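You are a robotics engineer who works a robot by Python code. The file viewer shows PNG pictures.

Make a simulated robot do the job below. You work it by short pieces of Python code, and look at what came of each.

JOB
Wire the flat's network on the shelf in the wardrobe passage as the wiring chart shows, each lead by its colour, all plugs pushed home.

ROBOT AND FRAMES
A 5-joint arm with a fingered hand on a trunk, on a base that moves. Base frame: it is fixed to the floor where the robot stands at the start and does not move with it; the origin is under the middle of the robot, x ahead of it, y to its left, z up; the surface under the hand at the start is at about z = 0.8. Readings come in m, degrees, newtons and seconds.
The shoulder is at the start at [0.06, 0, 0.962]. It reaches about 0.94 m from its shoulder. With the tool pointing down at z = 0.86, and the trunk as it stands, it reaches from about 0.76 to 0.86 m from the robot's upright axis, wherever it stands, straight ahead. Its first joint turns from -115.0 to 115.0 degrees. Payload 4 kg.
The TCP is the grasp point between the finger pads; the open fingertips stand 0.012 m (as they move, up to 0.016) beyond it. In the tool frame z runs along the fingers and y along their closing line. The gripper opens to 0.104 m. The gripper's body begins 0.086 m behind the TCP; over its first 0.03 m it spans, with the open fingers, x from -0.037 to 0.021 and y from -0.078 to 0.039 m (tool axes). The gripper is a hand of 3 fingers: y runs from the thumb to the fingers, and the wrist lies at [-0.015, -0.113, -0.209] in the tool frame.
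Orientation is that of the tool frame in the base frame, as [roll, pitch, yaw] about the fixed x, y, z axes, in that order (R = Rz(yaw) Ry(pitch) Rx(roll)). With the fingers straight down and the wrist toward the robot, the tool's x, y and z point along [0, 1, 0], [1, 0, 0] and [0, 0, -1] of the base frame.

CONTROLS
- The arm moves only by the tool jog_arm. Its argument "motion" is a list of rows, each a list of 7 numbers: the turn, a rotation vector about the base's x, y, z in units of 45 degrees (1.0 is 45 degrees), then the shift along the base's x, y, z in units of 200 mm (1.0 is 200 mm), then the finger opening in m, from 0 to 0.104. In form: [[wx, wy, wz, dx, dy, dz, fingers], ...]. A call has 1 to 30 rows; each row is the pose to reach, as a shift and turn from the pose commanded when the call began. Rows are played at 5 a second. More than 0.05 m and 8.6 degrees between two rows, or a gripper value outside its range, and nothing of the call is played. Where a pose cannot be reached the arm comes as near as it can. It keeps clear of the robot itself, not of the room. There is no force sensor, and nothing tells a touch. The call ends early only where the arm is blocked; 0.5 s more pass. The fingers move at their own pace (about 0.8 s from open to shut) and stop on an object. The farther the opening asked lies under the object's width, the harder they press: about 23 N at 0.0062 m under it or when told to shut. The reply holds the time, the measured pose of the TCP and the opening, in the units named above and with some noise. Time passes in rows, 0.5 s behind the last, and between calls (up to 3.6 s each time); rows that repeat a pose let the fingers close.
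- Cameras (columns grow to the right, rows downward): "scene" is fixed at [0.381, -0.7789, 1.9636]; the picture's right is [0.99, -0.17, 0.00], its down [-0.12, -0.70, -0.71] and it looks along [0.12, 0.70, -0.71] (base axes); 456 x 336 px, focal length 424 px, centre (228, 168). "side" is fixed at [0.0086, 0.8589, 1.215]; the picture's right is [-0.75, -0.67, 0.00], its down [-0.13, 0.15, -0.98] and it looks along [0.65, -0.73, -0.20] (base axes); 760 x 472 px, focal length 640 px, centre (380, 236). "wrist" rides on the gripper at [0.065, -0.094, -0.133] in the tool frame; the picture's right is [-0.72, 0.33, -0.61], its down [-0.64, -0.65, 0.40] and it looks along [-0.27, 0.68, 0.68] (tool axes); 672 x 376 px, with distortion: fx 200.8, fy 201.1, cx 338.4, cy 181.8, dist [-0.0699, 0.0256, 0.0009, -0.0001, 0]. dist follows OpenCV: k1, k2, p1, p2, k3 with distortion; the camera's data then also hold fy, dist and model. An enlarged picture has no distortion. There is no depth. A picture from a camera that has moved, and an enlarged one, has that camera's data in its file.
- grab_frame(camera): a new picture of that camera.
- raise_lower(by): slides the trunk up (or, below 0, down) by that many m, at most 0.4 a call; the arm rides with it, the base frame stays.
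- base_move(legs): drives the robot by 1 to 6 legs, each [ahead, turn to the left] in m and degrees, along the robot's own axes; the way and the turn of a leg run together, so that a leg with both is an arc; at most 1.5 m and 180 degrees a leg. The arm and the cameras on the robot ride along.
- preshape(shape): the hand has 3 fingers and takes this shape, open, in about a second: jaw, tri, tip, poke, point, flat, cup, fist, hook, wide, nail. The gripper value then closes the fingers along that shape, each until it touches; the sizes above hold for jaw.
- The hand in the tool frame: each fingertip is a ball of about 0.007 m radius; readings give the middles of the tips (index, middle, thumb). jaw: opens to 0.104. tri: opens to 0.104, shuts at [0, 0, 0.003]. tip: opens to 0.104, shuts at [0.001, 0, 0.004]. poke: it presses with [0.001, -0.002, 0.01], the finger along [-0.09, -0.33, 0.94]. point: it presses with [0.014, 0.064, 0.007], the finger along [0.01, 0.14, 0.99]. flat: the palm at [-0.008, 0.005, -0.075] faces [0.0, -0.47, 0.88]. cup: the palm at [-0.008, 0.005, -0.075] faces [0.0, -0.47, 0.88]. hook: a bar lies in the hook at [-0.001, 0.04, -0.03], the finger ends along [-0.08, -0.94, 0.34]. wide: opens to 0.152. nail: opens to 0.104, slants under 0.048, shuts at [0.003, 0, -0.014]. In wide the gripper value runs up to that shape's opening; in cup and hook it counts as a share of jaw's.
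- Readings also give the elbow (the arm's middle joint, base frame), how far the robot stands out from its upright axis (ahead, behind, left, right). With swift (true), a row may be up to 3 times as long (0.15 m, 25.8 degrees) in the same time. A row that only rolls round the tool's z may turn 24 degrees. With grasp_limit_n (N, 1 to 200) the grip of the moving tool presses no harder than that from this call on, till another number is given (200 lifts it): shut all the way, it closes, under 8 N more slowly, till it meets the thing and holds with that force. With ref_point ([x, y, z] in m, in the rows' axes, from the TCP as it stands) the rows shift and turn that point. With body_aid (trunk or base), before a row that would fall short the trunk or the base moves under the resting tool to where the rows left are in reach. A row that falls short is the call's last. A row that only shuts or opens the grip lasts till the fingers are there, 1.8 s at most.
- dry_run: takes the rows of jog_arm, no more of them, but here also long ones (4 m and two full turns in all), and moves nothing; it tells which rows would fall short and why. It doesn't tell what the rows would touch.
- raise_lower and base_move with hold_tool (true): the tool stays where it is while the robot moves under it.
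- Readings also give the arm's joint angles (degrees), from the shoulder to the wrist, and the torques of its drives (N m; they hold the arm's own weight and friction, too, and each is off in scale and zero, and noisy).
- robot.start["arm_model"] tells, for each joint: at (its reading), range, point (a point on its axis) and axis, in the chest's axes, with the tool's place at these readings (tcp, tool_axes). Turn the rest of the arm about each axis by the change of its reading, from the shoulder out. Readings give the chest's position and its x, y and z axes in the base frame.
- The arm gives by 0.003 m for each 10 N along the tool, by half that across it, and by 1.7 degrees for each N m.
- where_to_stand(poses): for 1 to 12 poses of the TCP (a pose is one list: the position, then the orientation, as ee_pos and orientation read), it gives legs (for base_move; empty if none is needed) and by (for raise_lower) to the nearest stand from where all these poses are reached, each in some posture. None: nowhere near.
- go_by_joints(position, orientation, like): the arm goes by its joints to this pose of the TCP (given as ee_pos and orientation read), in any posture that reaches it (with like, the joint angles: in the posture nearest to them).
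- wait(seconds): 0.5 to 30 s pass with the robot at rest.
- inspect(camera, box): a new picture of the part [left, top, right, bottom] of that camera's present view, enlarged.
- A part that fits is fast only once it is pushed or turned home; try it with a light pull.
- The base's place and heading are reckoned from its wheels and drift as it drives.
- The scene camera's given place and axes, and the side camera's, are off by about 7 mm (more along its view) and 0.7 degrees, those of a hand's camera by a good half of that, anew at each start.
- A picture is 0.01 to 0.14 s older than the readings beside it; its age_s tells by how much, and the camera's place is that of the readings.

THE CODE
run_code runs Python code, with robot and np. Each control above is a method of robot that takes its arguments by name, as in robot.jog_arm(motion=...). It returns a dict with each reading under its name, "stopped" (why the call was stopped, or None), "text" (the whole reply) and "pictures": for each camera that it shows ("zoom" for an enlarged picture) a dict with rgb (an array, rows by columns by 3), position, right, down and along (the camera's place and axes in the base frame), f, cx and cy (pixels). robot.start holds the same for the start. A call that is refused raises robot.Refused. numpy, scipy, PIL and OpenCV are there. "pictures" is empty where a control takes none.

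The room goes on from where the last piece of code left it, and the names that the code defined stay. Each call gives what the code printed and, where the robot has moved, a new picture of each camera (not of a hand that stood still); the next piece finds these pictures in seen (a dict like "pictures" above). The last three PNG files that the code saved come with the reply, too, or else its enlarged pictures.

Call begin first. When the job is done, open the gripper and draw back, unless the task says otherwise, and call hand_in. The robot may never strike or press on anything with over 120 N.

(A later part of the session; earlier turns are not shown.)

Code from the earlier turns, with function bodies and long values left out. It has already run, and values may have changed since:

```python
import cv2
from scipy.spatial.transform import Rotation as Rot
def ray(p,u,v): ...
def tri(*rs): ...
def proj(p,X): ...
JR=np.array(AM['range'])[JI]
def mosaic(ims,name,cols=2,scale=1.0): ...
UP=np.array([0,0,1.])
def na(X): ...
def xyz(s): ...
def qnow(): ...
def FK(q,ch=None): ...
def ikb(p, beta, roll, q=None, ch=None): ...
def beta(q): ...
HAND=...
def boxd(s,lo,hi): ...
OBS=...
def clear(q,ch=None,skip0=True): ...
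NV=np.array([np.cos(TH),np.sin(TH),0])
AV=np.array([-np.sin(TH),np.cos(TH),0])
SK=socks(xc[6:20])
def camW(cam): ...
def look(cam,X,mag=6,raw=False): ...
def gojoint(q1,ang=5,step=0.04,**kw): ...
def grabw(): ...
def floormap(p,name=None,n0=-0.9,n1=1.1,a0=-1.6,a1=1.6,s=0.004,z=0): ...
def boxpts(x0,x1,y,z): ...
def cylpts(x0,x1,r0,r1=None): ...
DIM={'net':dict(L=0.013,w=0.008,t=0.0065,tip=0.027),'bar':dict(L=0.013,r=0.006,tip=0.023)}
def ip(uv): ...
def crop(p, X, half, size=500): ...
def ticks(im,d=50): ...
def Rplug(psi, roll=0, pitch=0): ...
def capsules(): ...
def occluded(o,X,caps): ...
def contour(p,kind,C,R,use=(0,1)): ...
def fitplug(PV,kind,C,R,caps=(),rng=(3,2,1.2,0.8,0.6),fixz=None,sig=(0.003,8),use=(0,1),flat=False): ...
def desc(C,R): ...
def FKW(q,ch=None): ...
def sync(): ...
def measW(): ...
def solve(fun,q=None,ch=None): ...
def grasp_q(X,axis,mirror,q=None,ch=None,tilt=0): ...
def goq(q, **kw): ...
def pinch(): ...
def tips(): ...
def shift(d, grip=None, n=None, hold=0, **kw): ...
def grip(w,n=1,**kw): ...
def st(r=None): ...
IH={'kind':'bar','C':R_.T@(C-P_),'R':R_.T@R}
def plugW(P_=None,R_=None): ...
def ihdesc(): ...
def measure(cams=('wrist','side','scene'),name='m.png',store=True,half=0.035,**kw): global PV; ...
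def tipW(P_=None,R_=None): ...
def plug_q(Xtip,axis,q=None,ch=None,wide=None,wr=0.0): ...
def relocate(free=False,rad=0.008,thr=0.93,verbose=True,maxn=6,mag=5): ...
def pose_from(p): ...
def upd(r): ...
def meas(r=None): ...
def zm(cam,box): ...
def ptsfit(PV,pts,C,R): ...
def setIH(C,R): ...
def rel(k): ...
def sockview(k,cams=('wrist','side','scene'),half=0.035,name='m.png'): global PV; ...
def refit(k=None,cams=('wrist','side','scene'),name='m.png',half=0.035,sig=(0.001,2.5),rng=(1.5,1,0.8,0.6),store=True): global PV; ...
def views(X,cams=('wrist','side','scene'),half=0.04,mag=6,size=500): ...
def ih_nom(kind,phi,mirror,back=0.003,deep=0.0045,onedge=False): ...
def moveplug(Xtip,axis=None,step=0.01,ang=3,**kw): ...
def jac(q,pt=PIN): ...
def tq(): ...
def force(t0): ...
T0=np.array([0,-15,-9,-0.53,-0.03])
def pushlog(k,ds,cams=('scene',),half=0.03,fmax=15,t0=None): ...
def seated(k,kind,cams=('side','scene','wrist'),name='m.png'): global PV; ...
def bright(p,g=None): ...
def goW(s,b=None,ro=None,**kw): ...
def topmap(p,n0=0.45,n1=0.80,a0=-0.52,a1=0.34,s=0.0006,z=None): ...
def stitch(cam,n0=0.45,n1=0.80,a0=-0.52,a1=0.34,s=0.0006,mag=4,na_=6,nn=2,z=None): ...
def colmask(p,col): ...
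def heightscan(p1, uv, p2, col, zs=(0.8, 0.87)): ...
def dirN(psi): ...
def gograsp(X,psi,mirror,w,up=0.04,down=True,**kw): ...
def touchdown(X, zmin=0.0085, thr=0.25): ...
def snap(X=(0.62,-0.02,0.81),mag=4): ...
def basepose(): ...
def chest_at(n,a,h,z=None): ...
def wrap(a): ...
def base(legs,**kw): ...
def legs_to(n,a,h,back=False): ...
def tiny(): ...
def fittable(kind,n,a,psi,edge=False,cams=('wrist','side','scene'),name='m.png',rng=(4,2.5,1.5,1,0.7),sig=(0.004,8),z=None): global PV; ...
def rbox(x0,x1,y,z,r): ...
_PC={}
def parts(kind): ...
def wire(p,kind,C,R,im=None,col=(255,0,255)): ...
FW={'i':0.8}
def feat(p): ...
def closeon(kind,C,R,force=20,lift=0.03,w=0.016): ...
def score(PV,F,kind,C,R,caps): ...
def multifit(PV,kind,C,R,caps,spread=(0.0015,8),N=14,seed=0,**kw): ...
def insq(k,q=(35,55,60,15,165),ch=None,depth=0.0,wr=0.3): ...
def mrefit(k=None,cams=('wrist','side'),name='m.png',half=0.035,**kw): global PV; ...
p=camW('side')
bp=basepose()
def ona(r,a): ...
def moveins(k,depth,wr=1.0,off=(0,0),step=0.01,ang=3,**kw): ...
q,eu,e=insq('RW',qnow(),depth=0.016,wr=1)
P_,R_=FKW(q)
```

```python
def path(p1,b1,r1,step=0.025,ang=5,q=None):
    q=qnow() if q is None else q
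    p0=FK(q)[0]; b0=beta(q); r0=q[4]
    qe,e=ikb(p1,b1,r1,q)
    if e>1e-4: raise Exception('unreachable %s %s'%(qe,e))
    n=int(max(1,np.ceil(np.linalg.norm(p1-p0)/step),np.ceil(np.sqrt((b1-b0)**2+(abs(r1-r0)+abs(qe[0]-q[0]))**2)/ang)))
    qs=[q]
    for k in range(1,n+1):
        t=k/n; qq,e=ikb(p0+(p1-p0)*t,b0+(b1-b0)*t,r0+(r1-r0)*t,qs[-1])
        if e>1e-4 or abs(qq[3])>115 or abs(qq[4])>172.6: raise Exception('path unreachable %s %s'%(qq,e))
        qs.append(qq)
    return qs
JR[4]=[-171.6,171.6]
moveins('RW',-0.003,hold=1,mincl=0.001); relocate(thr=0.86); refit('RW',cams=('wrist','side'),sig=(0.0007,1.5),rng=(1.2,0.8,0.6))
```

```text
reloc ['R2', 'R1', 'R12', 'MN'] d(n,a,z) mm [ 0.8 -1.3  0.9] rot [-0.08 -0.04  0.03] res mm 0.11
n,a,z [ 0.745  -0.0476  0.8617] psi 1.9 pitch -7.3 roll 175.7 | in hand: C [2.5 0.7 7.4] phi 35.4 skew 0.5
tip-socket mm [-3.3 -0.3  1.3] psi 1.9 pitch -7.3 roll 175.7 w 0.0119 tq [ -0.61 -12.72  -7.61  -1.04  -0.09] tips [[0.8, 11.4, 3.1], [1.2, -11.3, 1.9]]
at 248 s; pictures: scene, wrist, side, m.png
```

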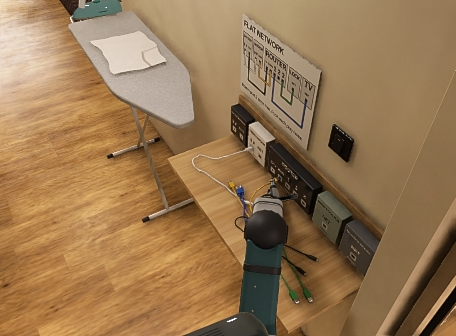

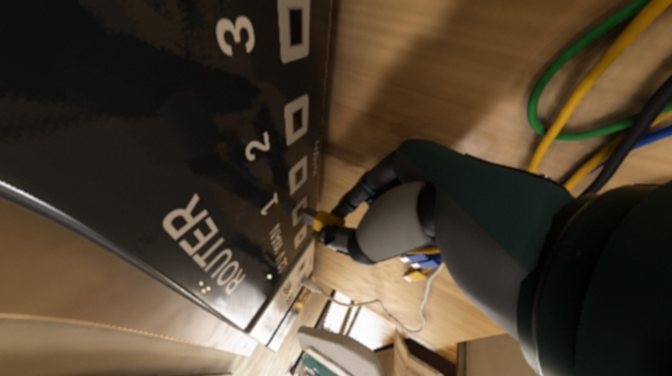

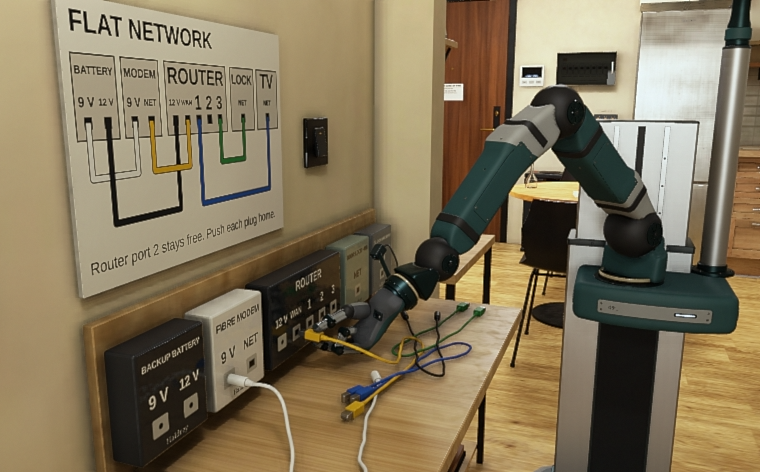

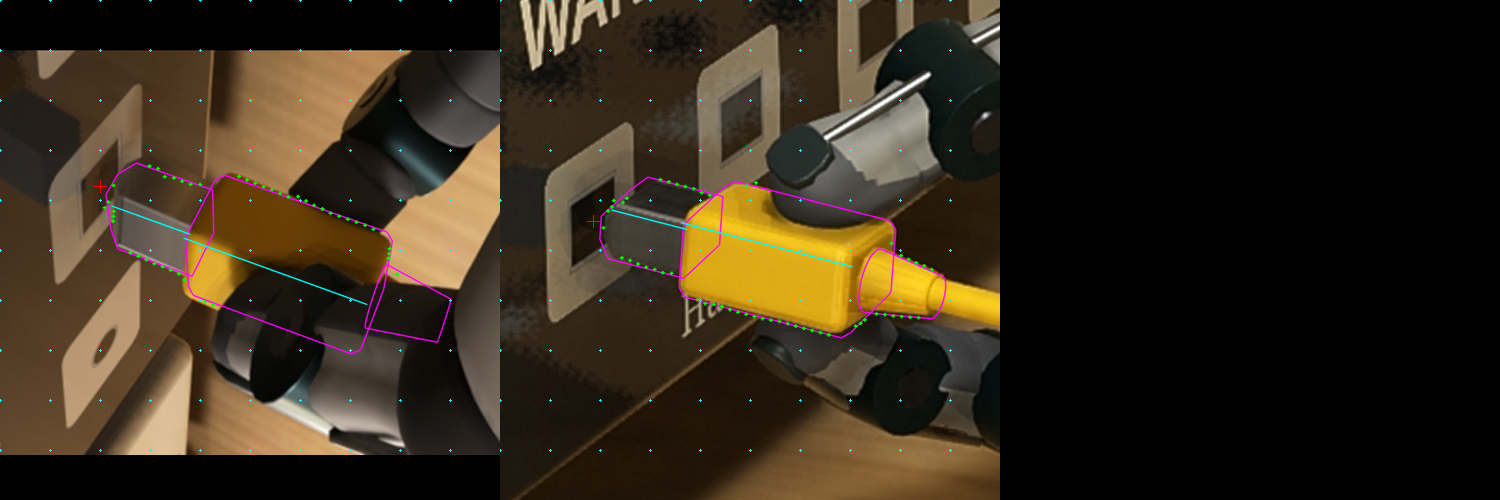

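```python
def pushlog(k,ds,cams=('side',),half=0.03,fmax=15,t0=None,size=330):
    ims=[]; t0=T0 if t0 is None else t0
    for d in ds:
        shift(xyz(np.array(d)/1000),hold=0,mincl=-0.004); rel(k); F=force(t0); print('   F',np.round(F,1))
        C,R=plugW()
        for p in views(SK[k]-NV*0.015,cams,half,size=size): ims.append(wire(p,IH['kind'],C,R))
        if F[0]>fmax: break
    mosaic(ims,'m.png',4 if len(cams)<3 else 3)
T0=tq()
pushlog('RW',[(4,0.2,-1),(3,0,0.8),(3,0,1.2),(3,0,0.8)],fmax=7)
```

```text
tip-socket mm [ 1.7 -1.2  1.4] psi 1.7 pitch -7.4 roll 175.6 w 0.0118 tq [ -0.55 -13.36  -7.11  -1.14  -0.07] tips [[0.8, 11.4, 3.1], [0.1, -11.1, 1.3]]
   F [-2.  -2.7  1.7]
tip-socket mm [ 3.7 -2.9  0.5] psi 1.7 pitch -7.6 roll 175.4 w 0.0118 tq [  1.38 -12.77  -8.9   -1.39  -0.09] tips [[0.8, 11.4, 3.1], [-0.5, -11.1, 1.9]]
   F [ 4.9  2.3 -0.5]
tip-socket mm [ 3.9 -2.   1.9] psi 1.7 pitch -7.6 roll 175.3 w 0.0118 tq [  3.57 -14.97 -10.45  -1.93   0.1 ] tips [[0.8, 11.4, 3.1], [-1.1, -9.8, 2.1]]
   F [7.5 0.1 2.1]
at 251 s; pictures: scene, wrist, side, m.png
```

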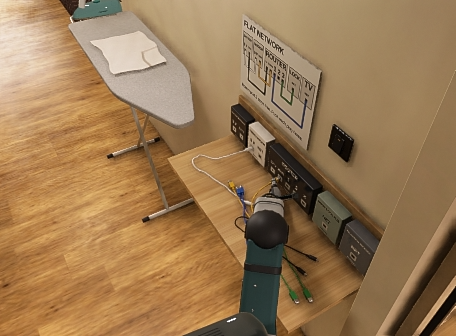

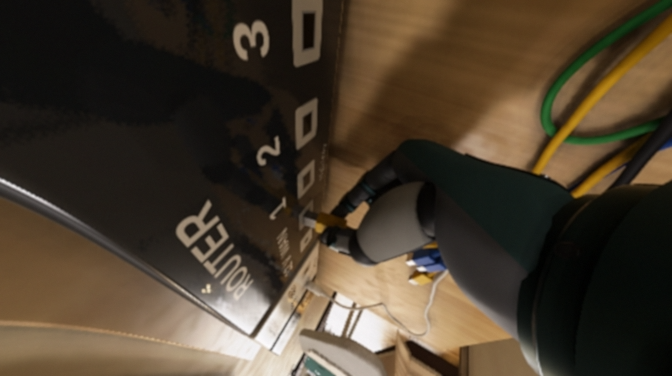

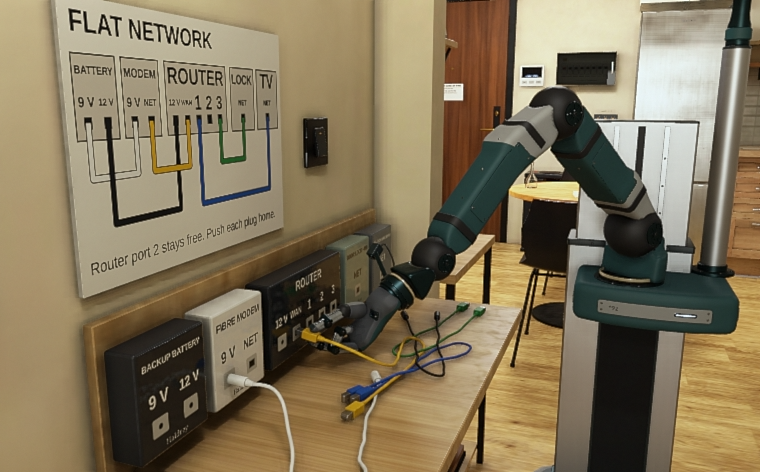

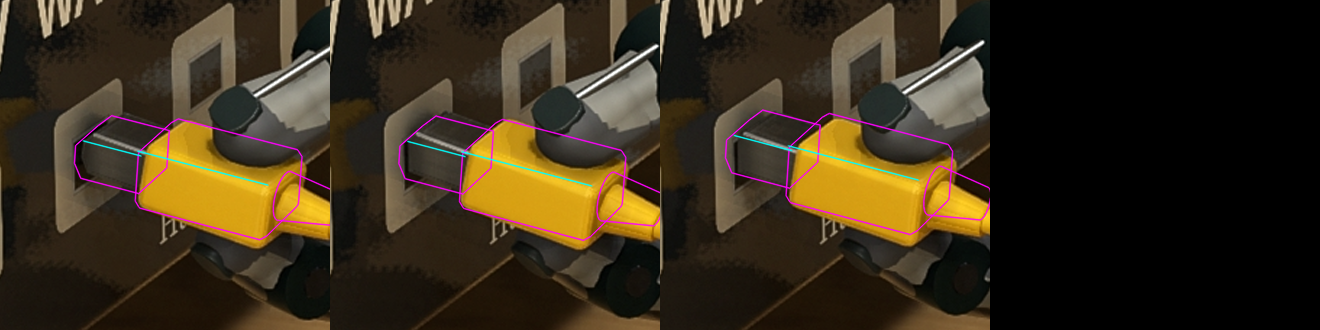

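```python
relocate(thr=0.86); refit('RW',cams=('wrist','side'),sig=(0.0015,4),rng=(1.5,1,0.8,0.6),half=0.03)
mosaic(views(SK['RW']-NV*0.004,('wrist','side'),0.016),'m2.png',2)
```

```text
reloc ['R2', 'R1', 'R12'] d(n,a,z) mm [-0.2  1.2 -0.5] rot [ 0.1   0.04 -0.06] res mm 0.04
n,a,z [ 0.7503 -0.047   0.8613] psi 2.6 pitch -13.0 roll 174.3 | in hand: C [0.6 0.9 7.2] phi 36.2 skew -5.0
tip-socket mm [1.6 0.5 3.5] psi 2.6 pitch -13.0 roll 174.3 w 0.0118 tq [  3.57 -14.97 -10.45  -1.93   0.1 ] tips [[0.8, 11.4, 3.1], [-1.1, -9.8, 2.1]]
at 251 s; pictures: m.png, m2.png
```

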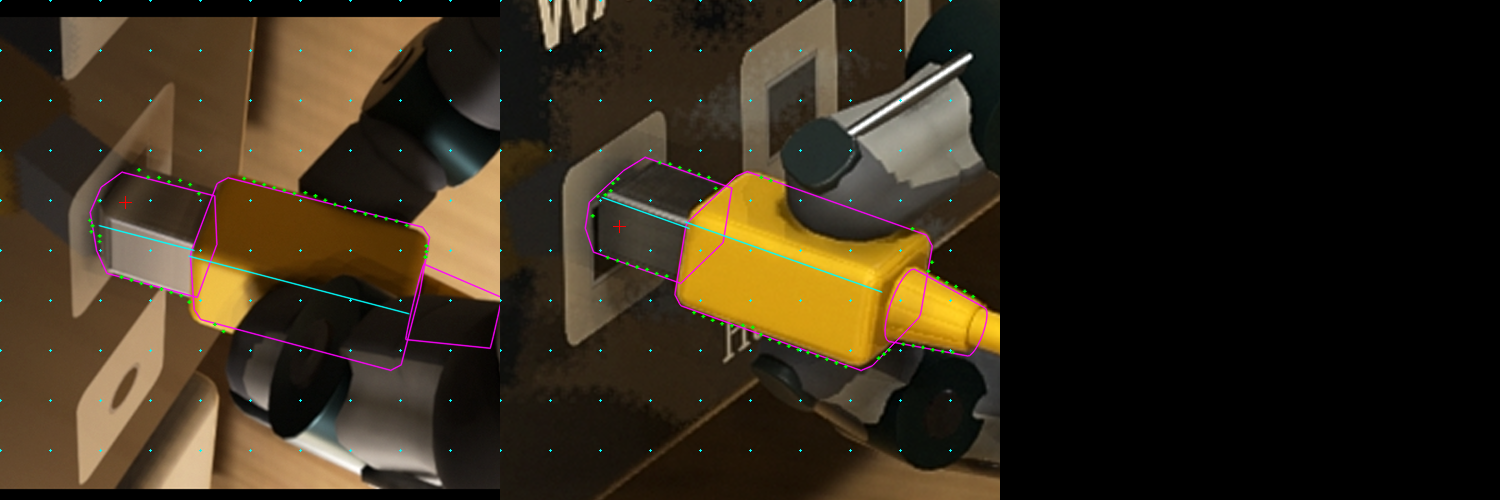

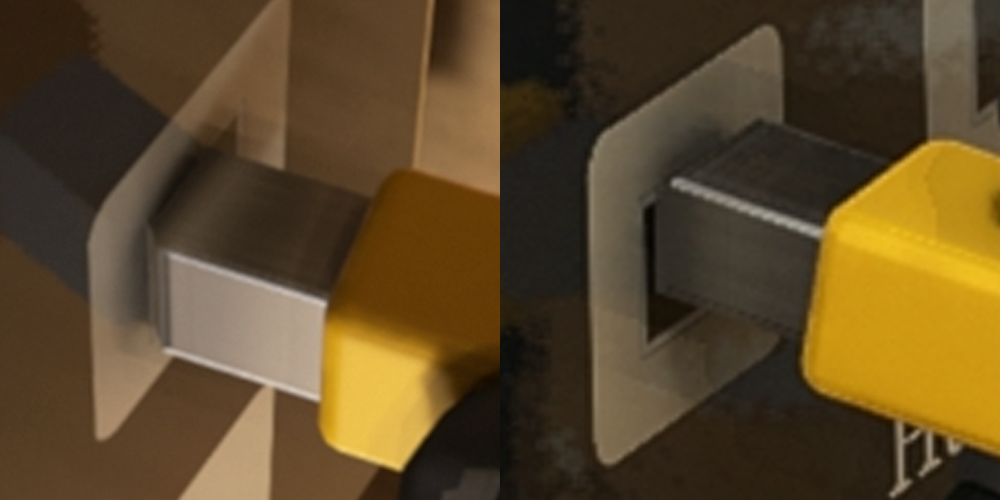

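```python
def truth(k,cams=('wrist','side'),**kw):
    relocate(thr=0.86,verbose=False); refit(k,cams=cams,sig=kw.pop('sig',(0.001,2.5)),rng=kw.pop('rng',(1.3,0.9,0.6)),half=0.03,**kw); return na(tipW()-SK[k])*1000
shift(xyz((-0.012,0,-0.001)),n=3,mincl=-0.004); d=truth('RW',sig=(0.0015,4),rng=(2,1.3,0.9,0.6))
shift(xyz(np.array([-5-d[0],-d[1],-0.5-d[2]])/1000),mincl=-0.004); d=truth('RW')
shift(xyz(np.array([-2-d[0],-d[1],-0.5-d[2]])/1000),mincl=-0.004); d=truth('RW')
```

```text
n,a,z [ 0.742  -0.0481  0.8621] psi 1.3 pitch -12.3 roll 177.0 | in hand: C [1.3 0.7 7.5] phi 34.7 skew -4.4
tip-socket mm [-6.7 -1.1  3.9] psi 1.3 pitch -12.3 roll 177.0 w 0.0118 tq [ -0.35 -13.19  -7.47  -0.93  -0.13] tips [[0.8, 11.4, 3.1], [0.0, -11.5, 3.2]]
n,a,z [ 0.7442 -0.0464  0.8567] psi 2.4 pitch -11.8 roll 177.1 | in hand: C [1.5 0.7 7.5] phi 35.8 skew -4.0
tip-socket mm [-4.4  1.1 -1.7] psi 2.4 pitch -11.8 roll 177.1 w 0.0118 tq [ -0.17 -13.63  -7.58  -1.1   -0.09] tips [[0.8, 11.4, 3.1], [0.0, -11.5, 3.2]]
n,a,z [ 0.7463 -0.0478  0.8585] psi 2.0 pitch -12.2 roll 177.0 | in hand: C [1.5 0.8 7.7] phi 35.5 skew -4.2
tip-socket mm [-2.3 -0.5  0.3] psi 2.0 pitch -12.2 roll 177.0 w 0.0118 tq [  0.13 -12.82  -7.76  -1.    -0.13] tips [[0.8, 11.4, 3.1], [0.0, -11.5, 3.2]]
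at 253 s; pictures: scene, wrist, side, m.png
```

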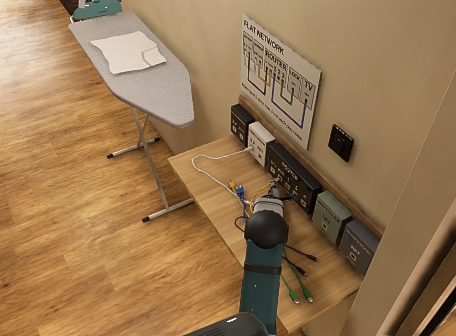

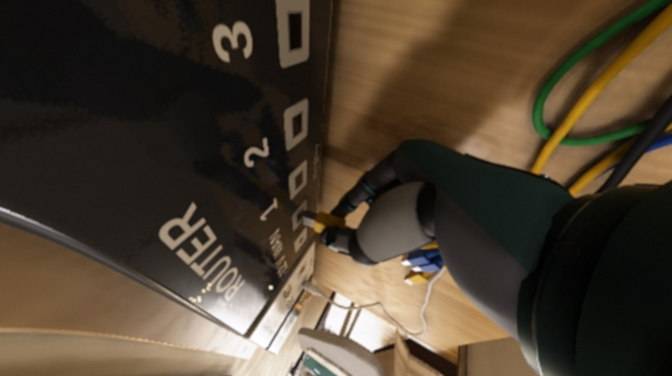

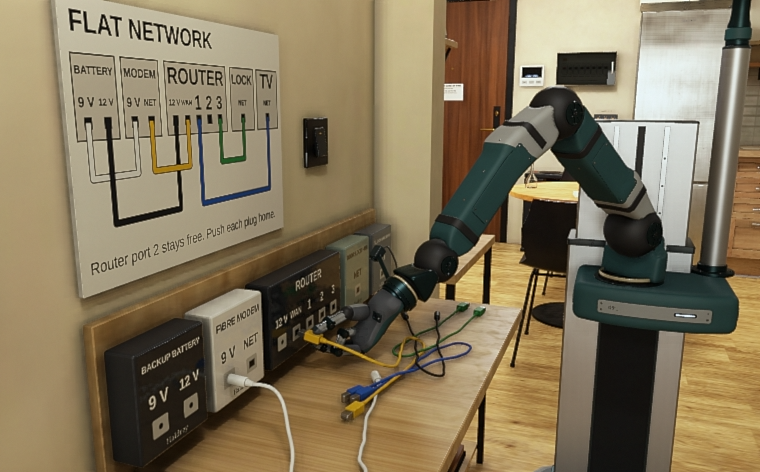

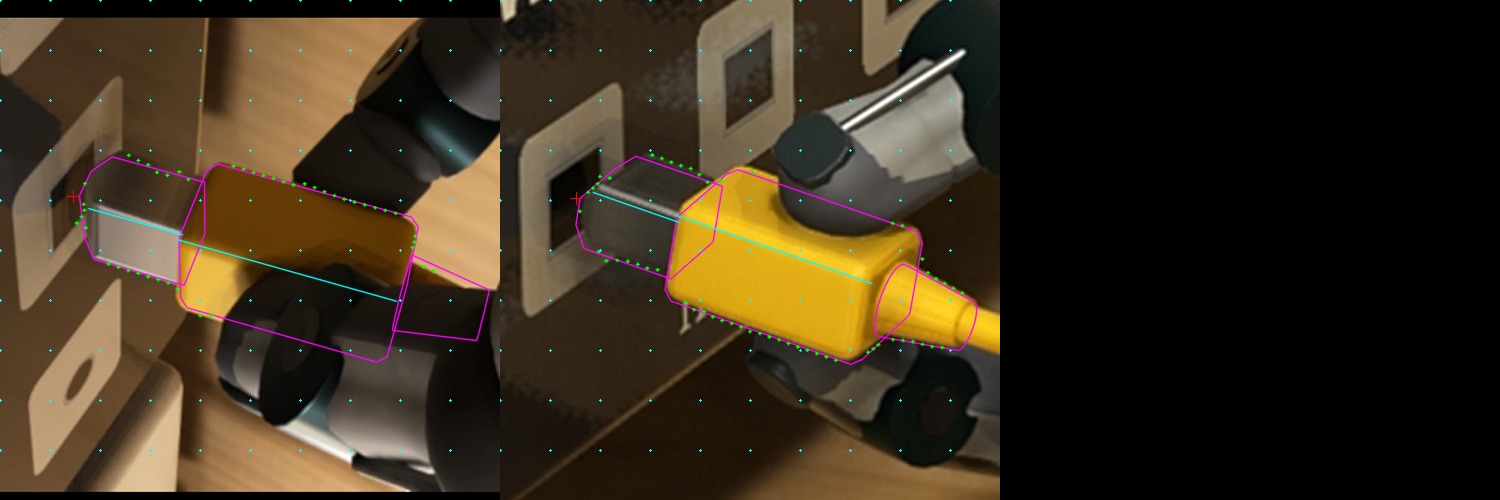

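```python
T0=tq()
def nudge(k,d,**kw):
    shift(xyz(np.array(d,float)/1000),mincl=-0.006); F=force(T0); d=truth(k,**kw); print('   F',np.round(F,1)); return d,F
d,F=nudge('RW',(2.5,0.3,-1.0)); 
if abs(d[2])<1.3 and abs(d[1])<1.3: d,F=nudge('RW',(2.5,-d[1]*0.5,-d[2]*0.5))
```

```text
n,a,z [ 0.749  -0.0477  0.8571] psi 2.1 pitch -11.9 roll 177.8 | in hand: C [1.4 0.8 7.8] phi 35.8 skew -3.9
tip-socket mm [ 0.3 -0.4 -1.2] psi 2.1 pitch -11.9 roll 177.8 w 0.0118 tq [ -0.05 -13.24  -7.77  -1.08  -0.13] tips [[0.8, 11.4, 3.1], [0.0, -11.5, 3.2]]
   F [-0.8 -0.7  0.8]
n,a,z [ 0.7496 -0.0468  0.8577] psi 0.6 pitch -12.2 roll 178.6 | in hand: C [1.3 0.8 7.6] phi 34.3 skew -4.1
tip-socket mm [ 1.  -0.2 -0.5] psi 0.6 pitch -12.2 roll 178.6 w 0.0118 tq [  2.04 -13.26  -9.41  -1.33   0.  ] tips [[0.8, 11.4, 3.1], [0.0, -11.5, 3.2]]
   F [ 5.3  1.9 -0.4]
at 254 s; pictures: scene, wrist, side, m.png
```

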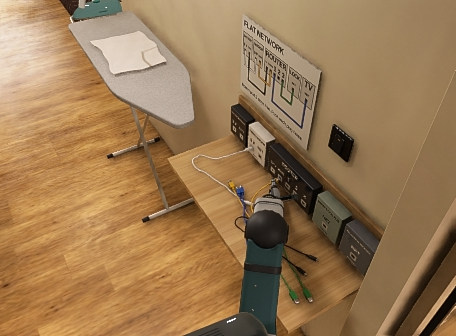

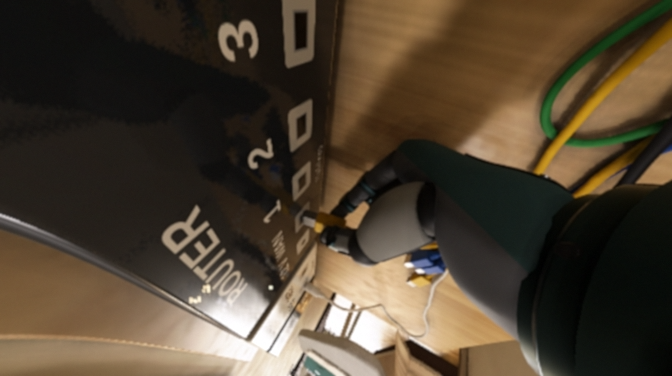

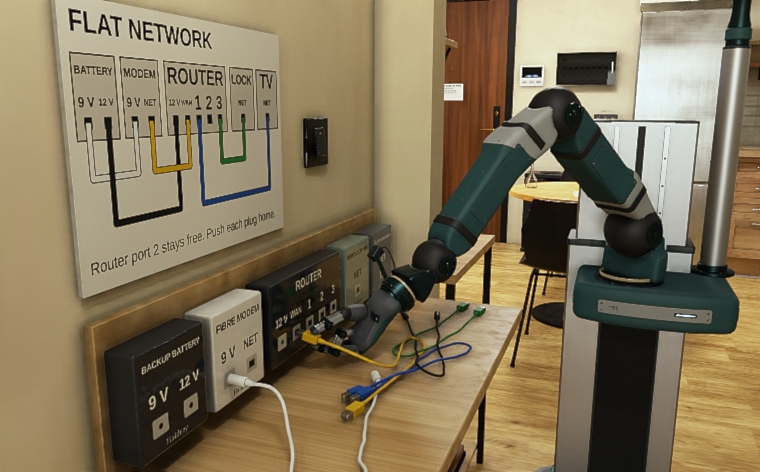

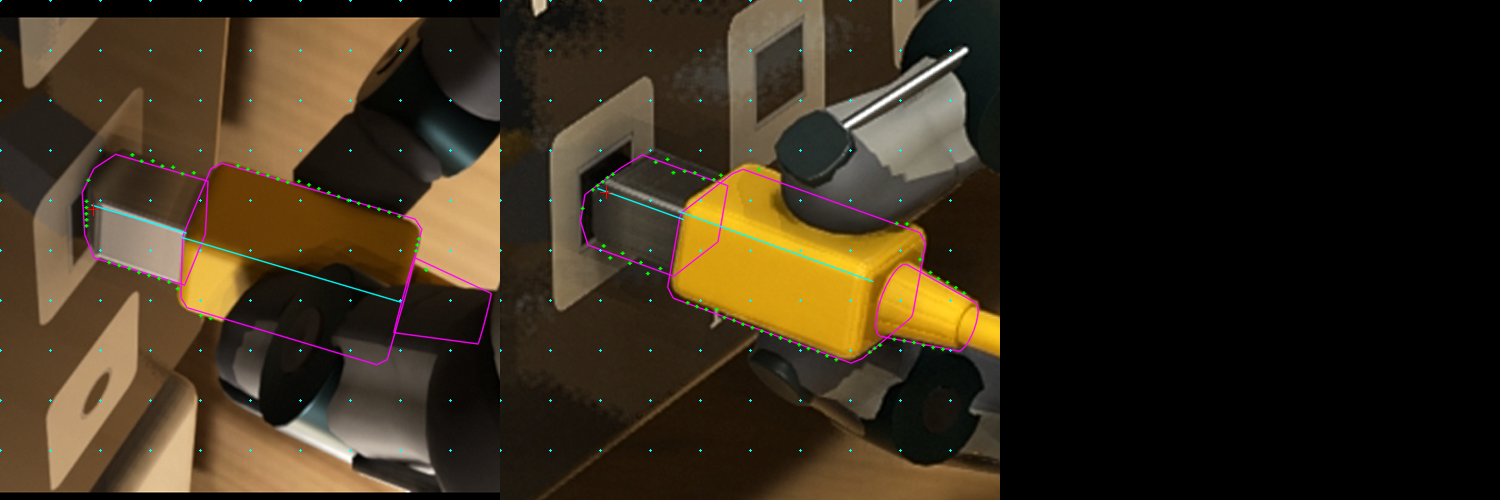

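```python
def close(k,cams=('wrist','side','scene'),half=0.013,name='m2.png'):
    ps=views(SK[k]-NV*0.002,cams,half); ims=[]
    for p in ps:
        im=np.clip((np.asarray(p['rgb'])/255.)**0.7*255,0,255).astype(np.uint8); ims.append(im)
    mosaic(ims,name,len(ims))
close('RW')
```

```text
at 254 s; pictures: m2.png
```

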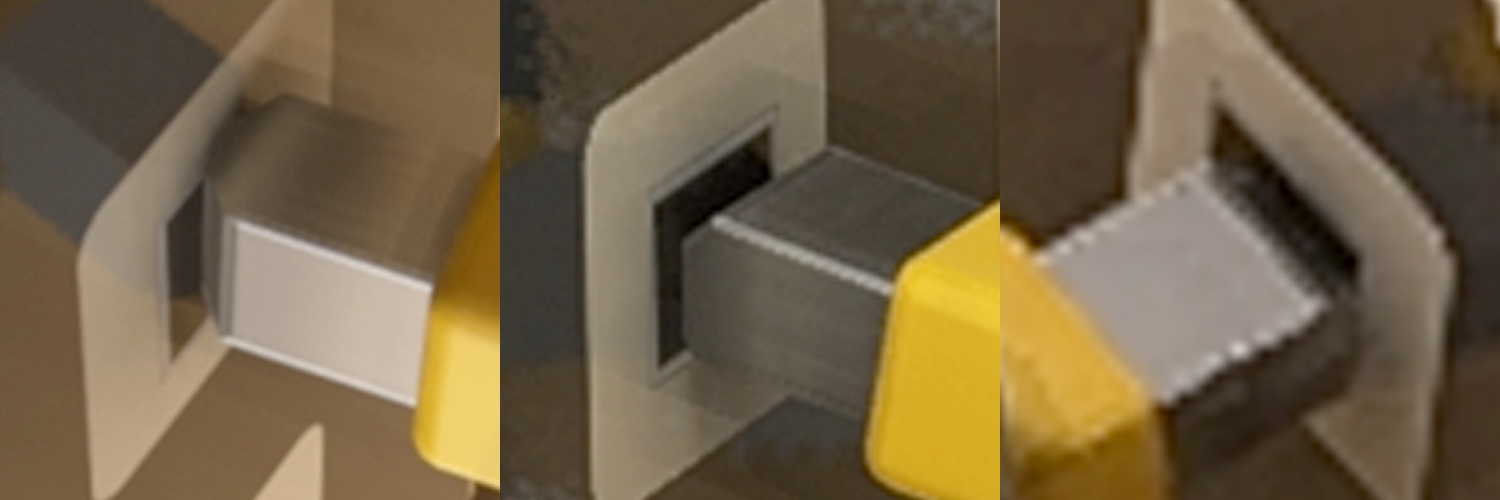

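```python
ps=views(SK['RW']-NV*0.002,('wrist','side','scene'),0.013)
def tr(*uvs):
    X,e=tri(*[ray(p,*uv) for p,uv in zip(ps,uvs) if uv is not None]); return np.round(na(X-SK['RW'])*1000,2),np.round(np.array(e)*1000,2)
def onface(i,uv):
    o,d=ray(ps[i],*uv); return np.round(na(o+d*((SK['RW']-o)@NV)/(d@NV)-SK['RW'])*1000,2)
print('nose top left',tr((227,340),(215,220),(197,165)),'top right',tr((232,218),(330,148),(324,300)))
print('hole side',onface(1,(153,204)),onface(1,(272,123)),onface(1,(157,371)))
print('hole wrist',onface(0,(172,362)),onface(0,(167,225)))
print('hole scene',onface(2,(215,100)),onface(2,(360,262)))
print('side nose bottom-left/ tip top-left / tip bottom-left on face',onface(1,(706,0)),onface(1,(206,365)),onface(1,(184,240)),onface(1,(185,338)))
C,R=plugW(); print([np.round(na(C+R@np.array([0.0247,sy*0.0058,-0.0038])-SK['RW'])*1000,2) for sy in(1,-1)])
tiny()
```

```text
nose top left (array([-2.5 ,  4.25,  2.98]), array([0.09, 0.25, 0.19])) top right (array([-2.9 , -7.36,  3.16]), array([0.17, 0.04, 0.13]))
hole side [0.   6.61 4.52] [-0.   -6.47  4.51] [-0.    6.69 -4.56]
hole wrist [0.   6.51 4.31] [-0.   -6.1   4.34]
hole scene [-0.    6.63  4.26] [-0.   -6.45  3.84]
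side nose bottom-left/ tip top-left / tip bottom-left on face [ -0.   -56.48  -5.3 ] [-0.    1.41 -6.08] [-0.    3.4   1.46] [-0.    3.59 -3.84]
[array([-1.75, -5.96,  2.93]), array([-1.8 ,  5.64,  2.64])]
at 254 s; pictures: t.png
```

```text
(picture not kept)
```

```python
C,R=plugW(); C=C+xyz((-0.0009,-0.0014,0.0003)); setIH(C,R)
A3=('wrist','side','scene')
d=truth('RW',A3,sig=(0.0006,1.5),rng=(0.8,0.6))
d,F=nudge('RW',(-3.5,1.5,0.7),cams=A3,sig=(0.0006,1.5),rng=(1,0.8,0.6)); close('RW')
```

```text
n,a,z [ 0.7487 -0.0482  0.858 ] psi 0.6 pitch -12.2 roll 178.6 | in hand: C [1.3 0.4 6. ] phi 34.3 skew -4.1
n,a,z [ 0.749  -0.0476  0.8581] psi -0.5 pitch -12.8 roll 178.5 | in hand: C [1.2 0.3 6.7] phi 33.2 skew -4.7
tip-socket mm [ 0.3 -1.4  0.2] psi -0.5 pitch -12.8 roll 178.5 w 0.0118 tq [  2.04 -13.26  -9.41  -1.33   0.  ] tips [[0.8, 11.4, 3.1], [0.0, -11.5, 3.2]]
n,a,z [ 0.7489 -0.0465  0.8587] psi 0.6 pitch -7.9 roll 177.6 | in hand: C [2.5 0.6 7.4] phi 34.2 skew 0.1
tip-socket mm [ 0.7  0.2 -1.4] psi 0.6 pitch -7.9 roll 177.6 w 0.0119 tq [ -0.22 -13.36  -7.56  -0.93  -0.1 ] tips [[0.8, 11.4, 3.1], [1.7, -10.4, 1.8]]
   F [-1.6 -1.6  0.8]
at 255 s; pictures: scene, wrist, side, m.png, m2.png
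```

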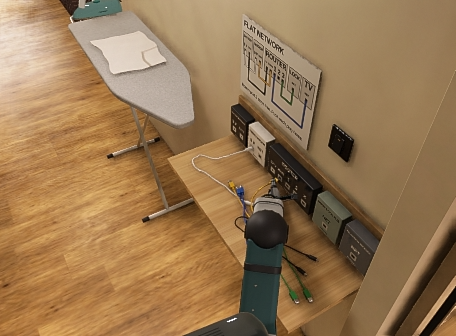

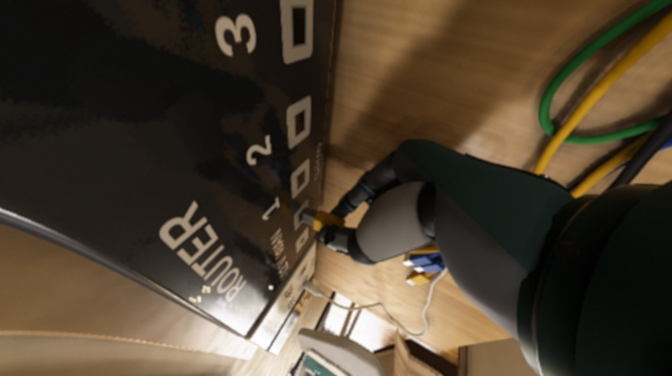

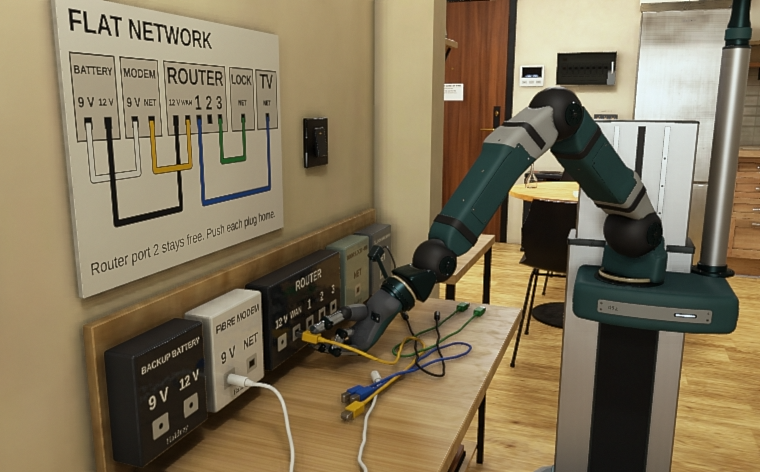

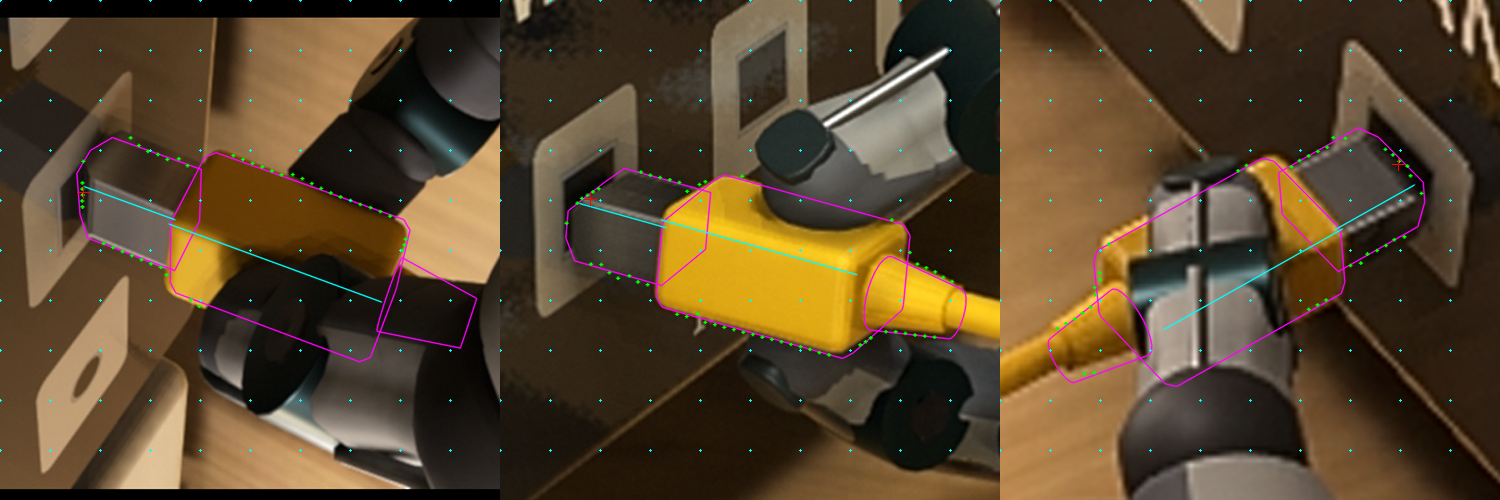

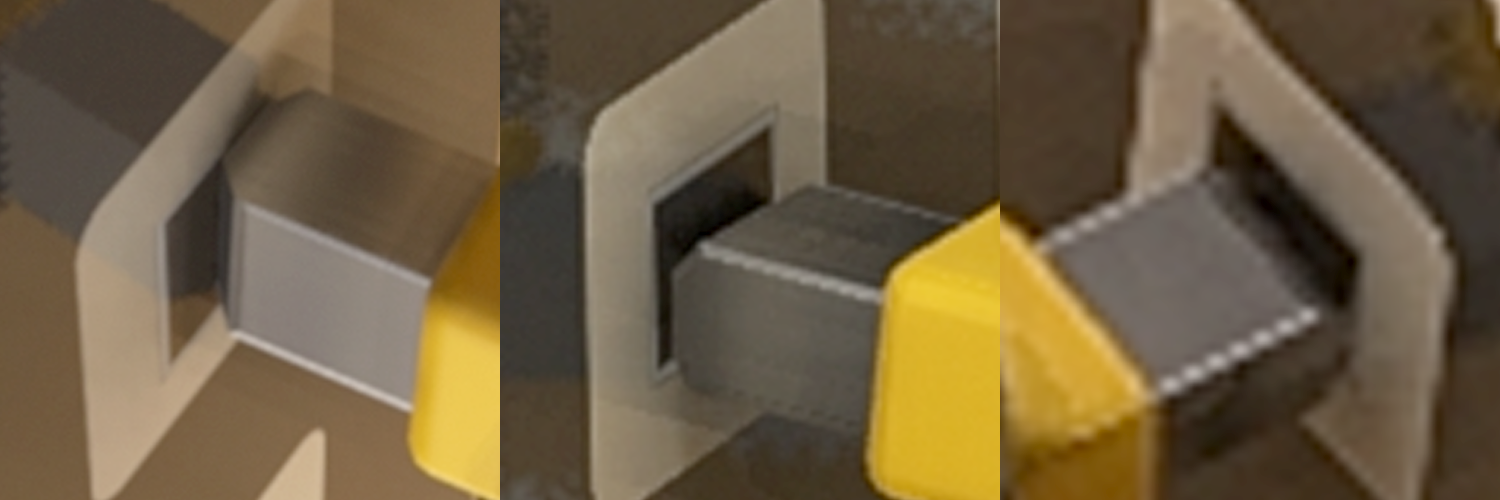

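```python
ps=views(SK['RW']-NV*0.002,A3,0.013)
print('nose top left',tr((236,335),(203,245),(207,172)),'top right',tr((243,205),(310,186),(315,315)))
print('body front top left',tr((410,455),(392,275),None))
DIM['net'].update(nt=0.004,nw=0.00585,tip=0.026)
def parts(kind):
    d=DIM[kind]; key=(kind,'v2')+tuple(d.values())
    if key not in _PC:
        if kind=='net': _PC[key]=[rbox(-d['L'],d['L'],d['w'],d['t'],d['r']),np.r_[boxpts(d['L'],d['tip']-0.0015,d['nw'],d['nt']),boxpts(d['tip']-0.001,d['tip'],d['nw']-0.0002,0.0027)],cylpts(-0.0228,-d['L'],0.003,0.0045)]
        else: _PC[key]=[cylpts(-d['L'],d['L'],d['r']),np.r_[cylpts(d['L'],d['tip']-0.002,0.00275),cylpts(d['tip']-0.0005,d['tip'],0.0017,0.0005)],cylpts(-0.0228,-d['L'],0.003,0.0045)]
    return _PC[key]
FW['i']=0.5
for i in range(2): d=truth('RW',A3,sig=(0.001,2),rng=(0.8,0.6,0.5))
C,R=plugW(); print([np.round(na(C+R@np.array([0.0245,sy*0.00585,-0.004])-SK['RW'])*1000,2) for sy in(-1,1)])
mosaic([wire(p,'net',C,R) for p in ps],'m2.png',3)
```

```text
nose top left (array([-2.06,  4.7 ,  1.92]), array([0.48, 0.22, 0.4 ])) top right (array([-2.47, -6.27,  1.34]), array([0.17, 0.21, 0.24]))
body front top left (array([-13.65,   6.52,   2.47]), array([0.09, 0.09]))
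n,a,z [ 0.7492 -0.0464  0.8586] psi 0.4 pitch -7.4 roll 177.5 | in hand: C [2.6 0.8 7.6] phi 34.1 skew 0.6
tip-socket mm [ 0.3  0.1 -1.9] psi 0.4 pitch -7.4 roll 177.5 w 0.0119 tq [ -0.22 -13.36  -7.56  -0.93  -0.1 ] tips [[0.8, 11.4, 3.1], [1.7, -10.4, 1.8]]
n,a,z [ 0.7492 -0.0464  0.8586] psi 0.5 pitch -7.2 roll 177.4 | in hand: C [2.6 0.8 7.6] phi 34.1 skew 0.7
tip-socket mm [ 0.2  0.2 -1.9] psi 0.5 pitch -7.2 roll 177.4 w 0.0119 tq [ -0.22 -13.36  -7.56  -0.93  -0.1 ] tips [[0.8, 11.4, 3.1], [1.7, -10.4, 1.8]]
[array([-1.77,  6.19,  1.58]), array([-1.74, -5.5 ,  2.1 ])]
at 255 s; pictures: m.png, m2.png
```

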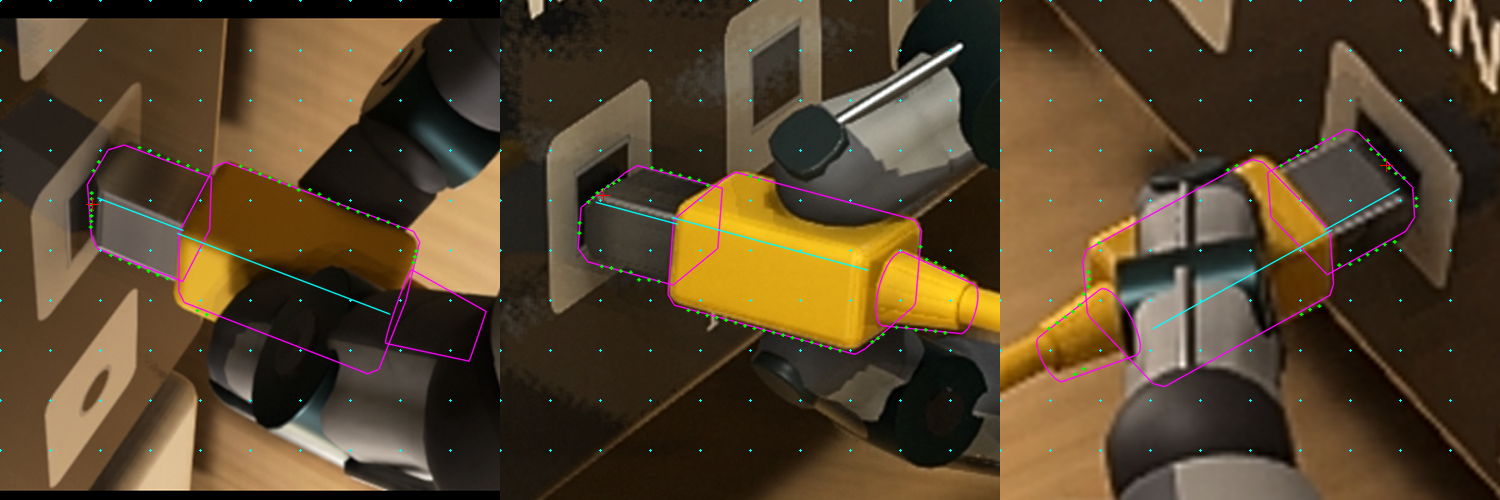

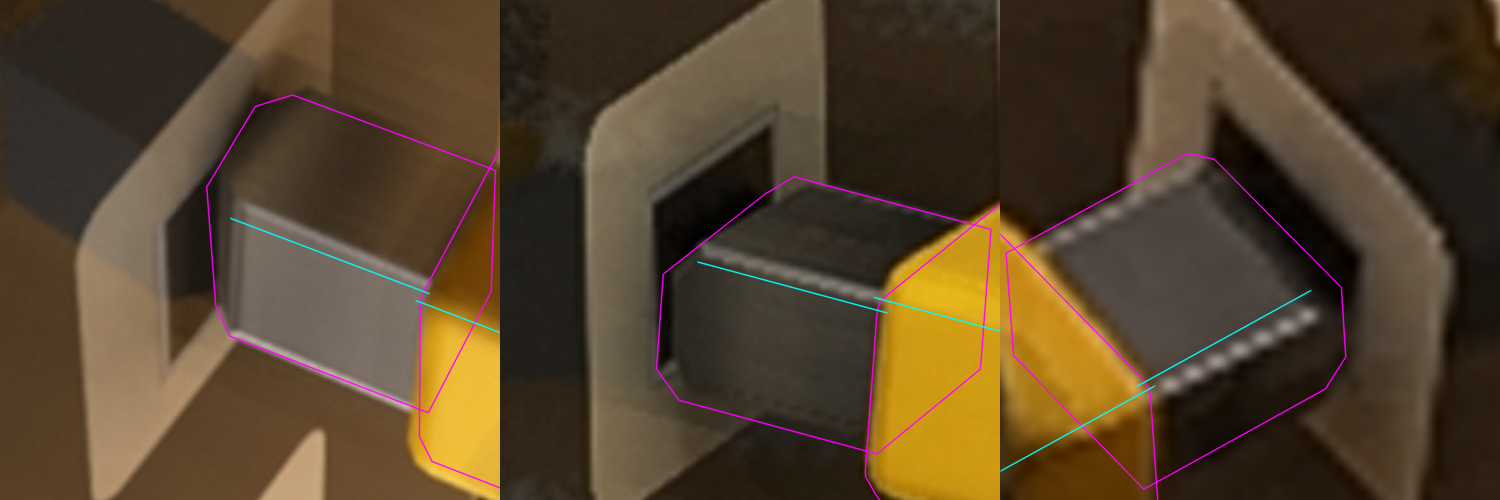

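```python
C,R=plugW(); setIH(C+xyz((-0.0005,-0.0011,-0.0002)),R)
def close(k,cams=A3,half=0.013,name='m2.png',ov=True):
    global ps
    relocate(thr=0.86,verbose=False); ps=views(SK[k]-NV*0.002,cams,half); ims=[]; C,R=plugW(); CK['k']=k
    for p in ps:
        im=np.clip((np.asarray(p['rgb'])/255.)**0.7*255,0,255).astype(np.uint8)
        if ov and IH['kind']=='net':
            up=np.sign(R[2,2])
            for sy in(1,-1): cv2.drawMarker(im,tuple(int(v) for v in proj(p,C+R@np.array([0.0243,sy*0.0056,up*0.004]))),(255,0,255),cv2.MARKER_TILTED_CROSS,8,1)
        elif ov: im=wire(p,'bar',C,R,im)
        ims.append(ticks(im))
    mosaic(ims,name,len(ims)); rel(k); print('   F',np.round(force(T0),1))
CK={}
def tr(*uvs):
    X,e=tri(*[ray(p,*uv) for p,uv in zip(ps,uvs) if uv is not None]); return np.round(na(X-SK[CK['k']])*1000,2),np.round(np.array(e)*1000,2)
def mv(*d,**kw): shift(xyz(np.array(d,float)/1000),mincl=-0.006,**kw)
mv(0.8,0.7,1.7); close('RW')
```

```text
n,a,z [ 0.7487 -0.0475  0.8584] psi 0.5 pitch -7.2 roll 177.4 | in hand: C [2.8 1.  6.4] phi 34.1 skew 0.7
tip-socket mm [-0.1 -0.7 -1. ] psi 0.5 pitch -7.3 roll 177.4 w 0.0119 tq [ -0.14 -12.86  -7.61  -1.07  -0.15] tips [[0.8, 11.4, 3.1], [1.7, -10.4, 1.8]]
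   F [-0.7 -0.2  0.4]
at 255 s; pictures: scene, wrist, side, m2.png
```

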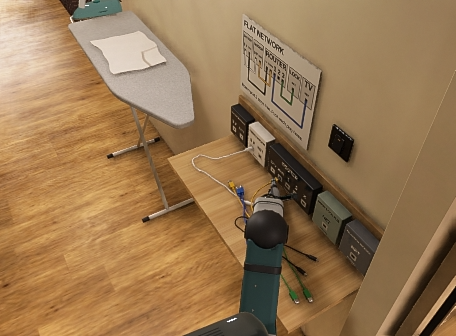

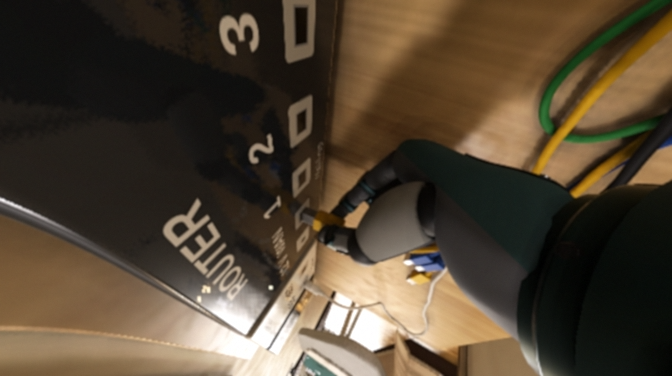

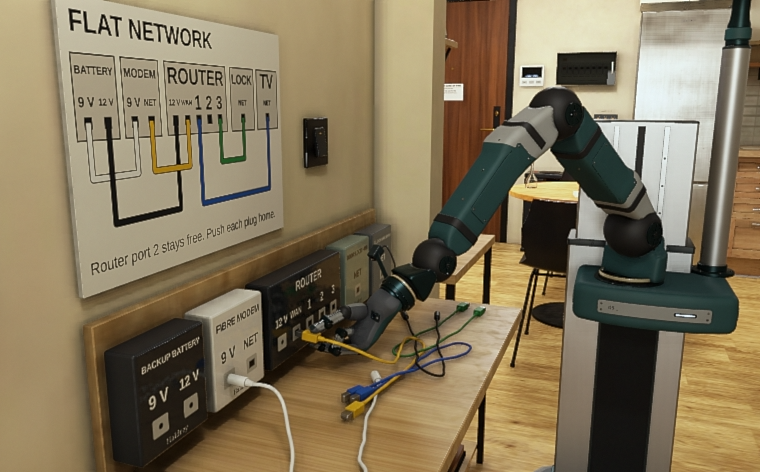

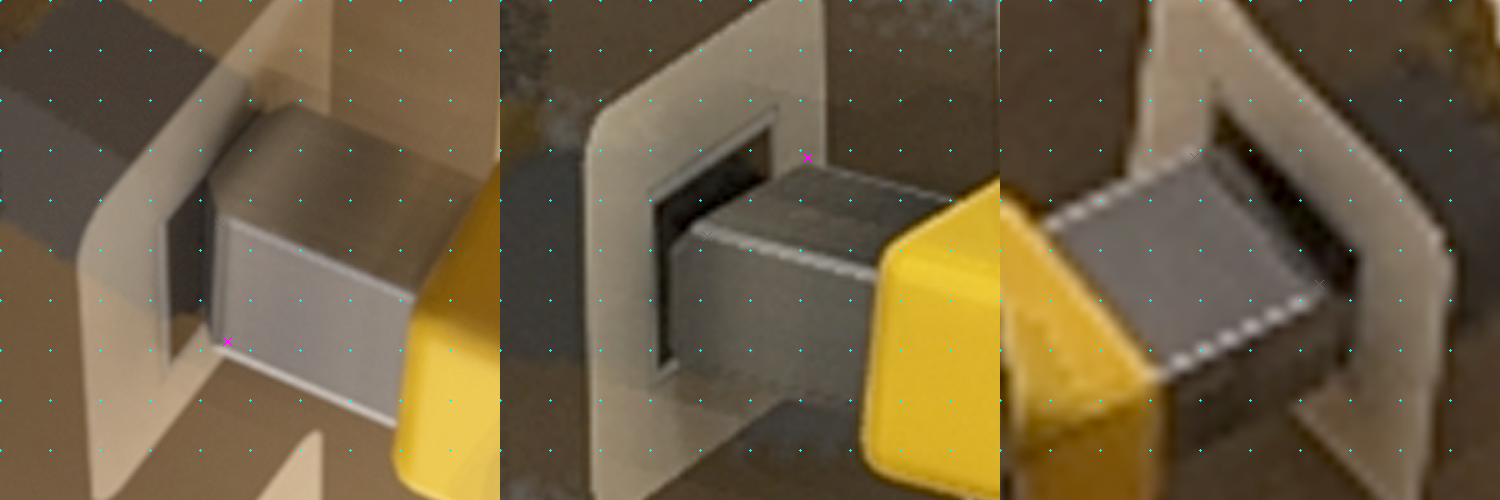

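```python
mv(1.0,0.6,0.9); rel('RW'); print(force(T0)); mv(2.5,0,0); close('RW')
```

```text
tip-socket mm [-0.6 -0.  -0.5] psi 0.4 pitch -7.2 roll 177.4 w 0.0119 tq [  0.   -13.08  -7.85  -1.02  -0.1 ] tips [[0.8, 11.4, 3.1], [1.7, -10.4, 1.8]]
[-0.2745 -0.3307  0.3225]
tip-socket mm [ 2.2 -0.2  0.4] psi 0.4 pitch -7.2 roll 177.3 w 0.0119 tq [  0.67 -13.84  -8.08  -1.35  -0.11] tips [[0.8, 11.4, 3.1], [1.7, -10.4, 1.8]]
   F [-0.2 -1.4  1.9]
at 256 s; pictures: scene, wrist, side, m2.png
```

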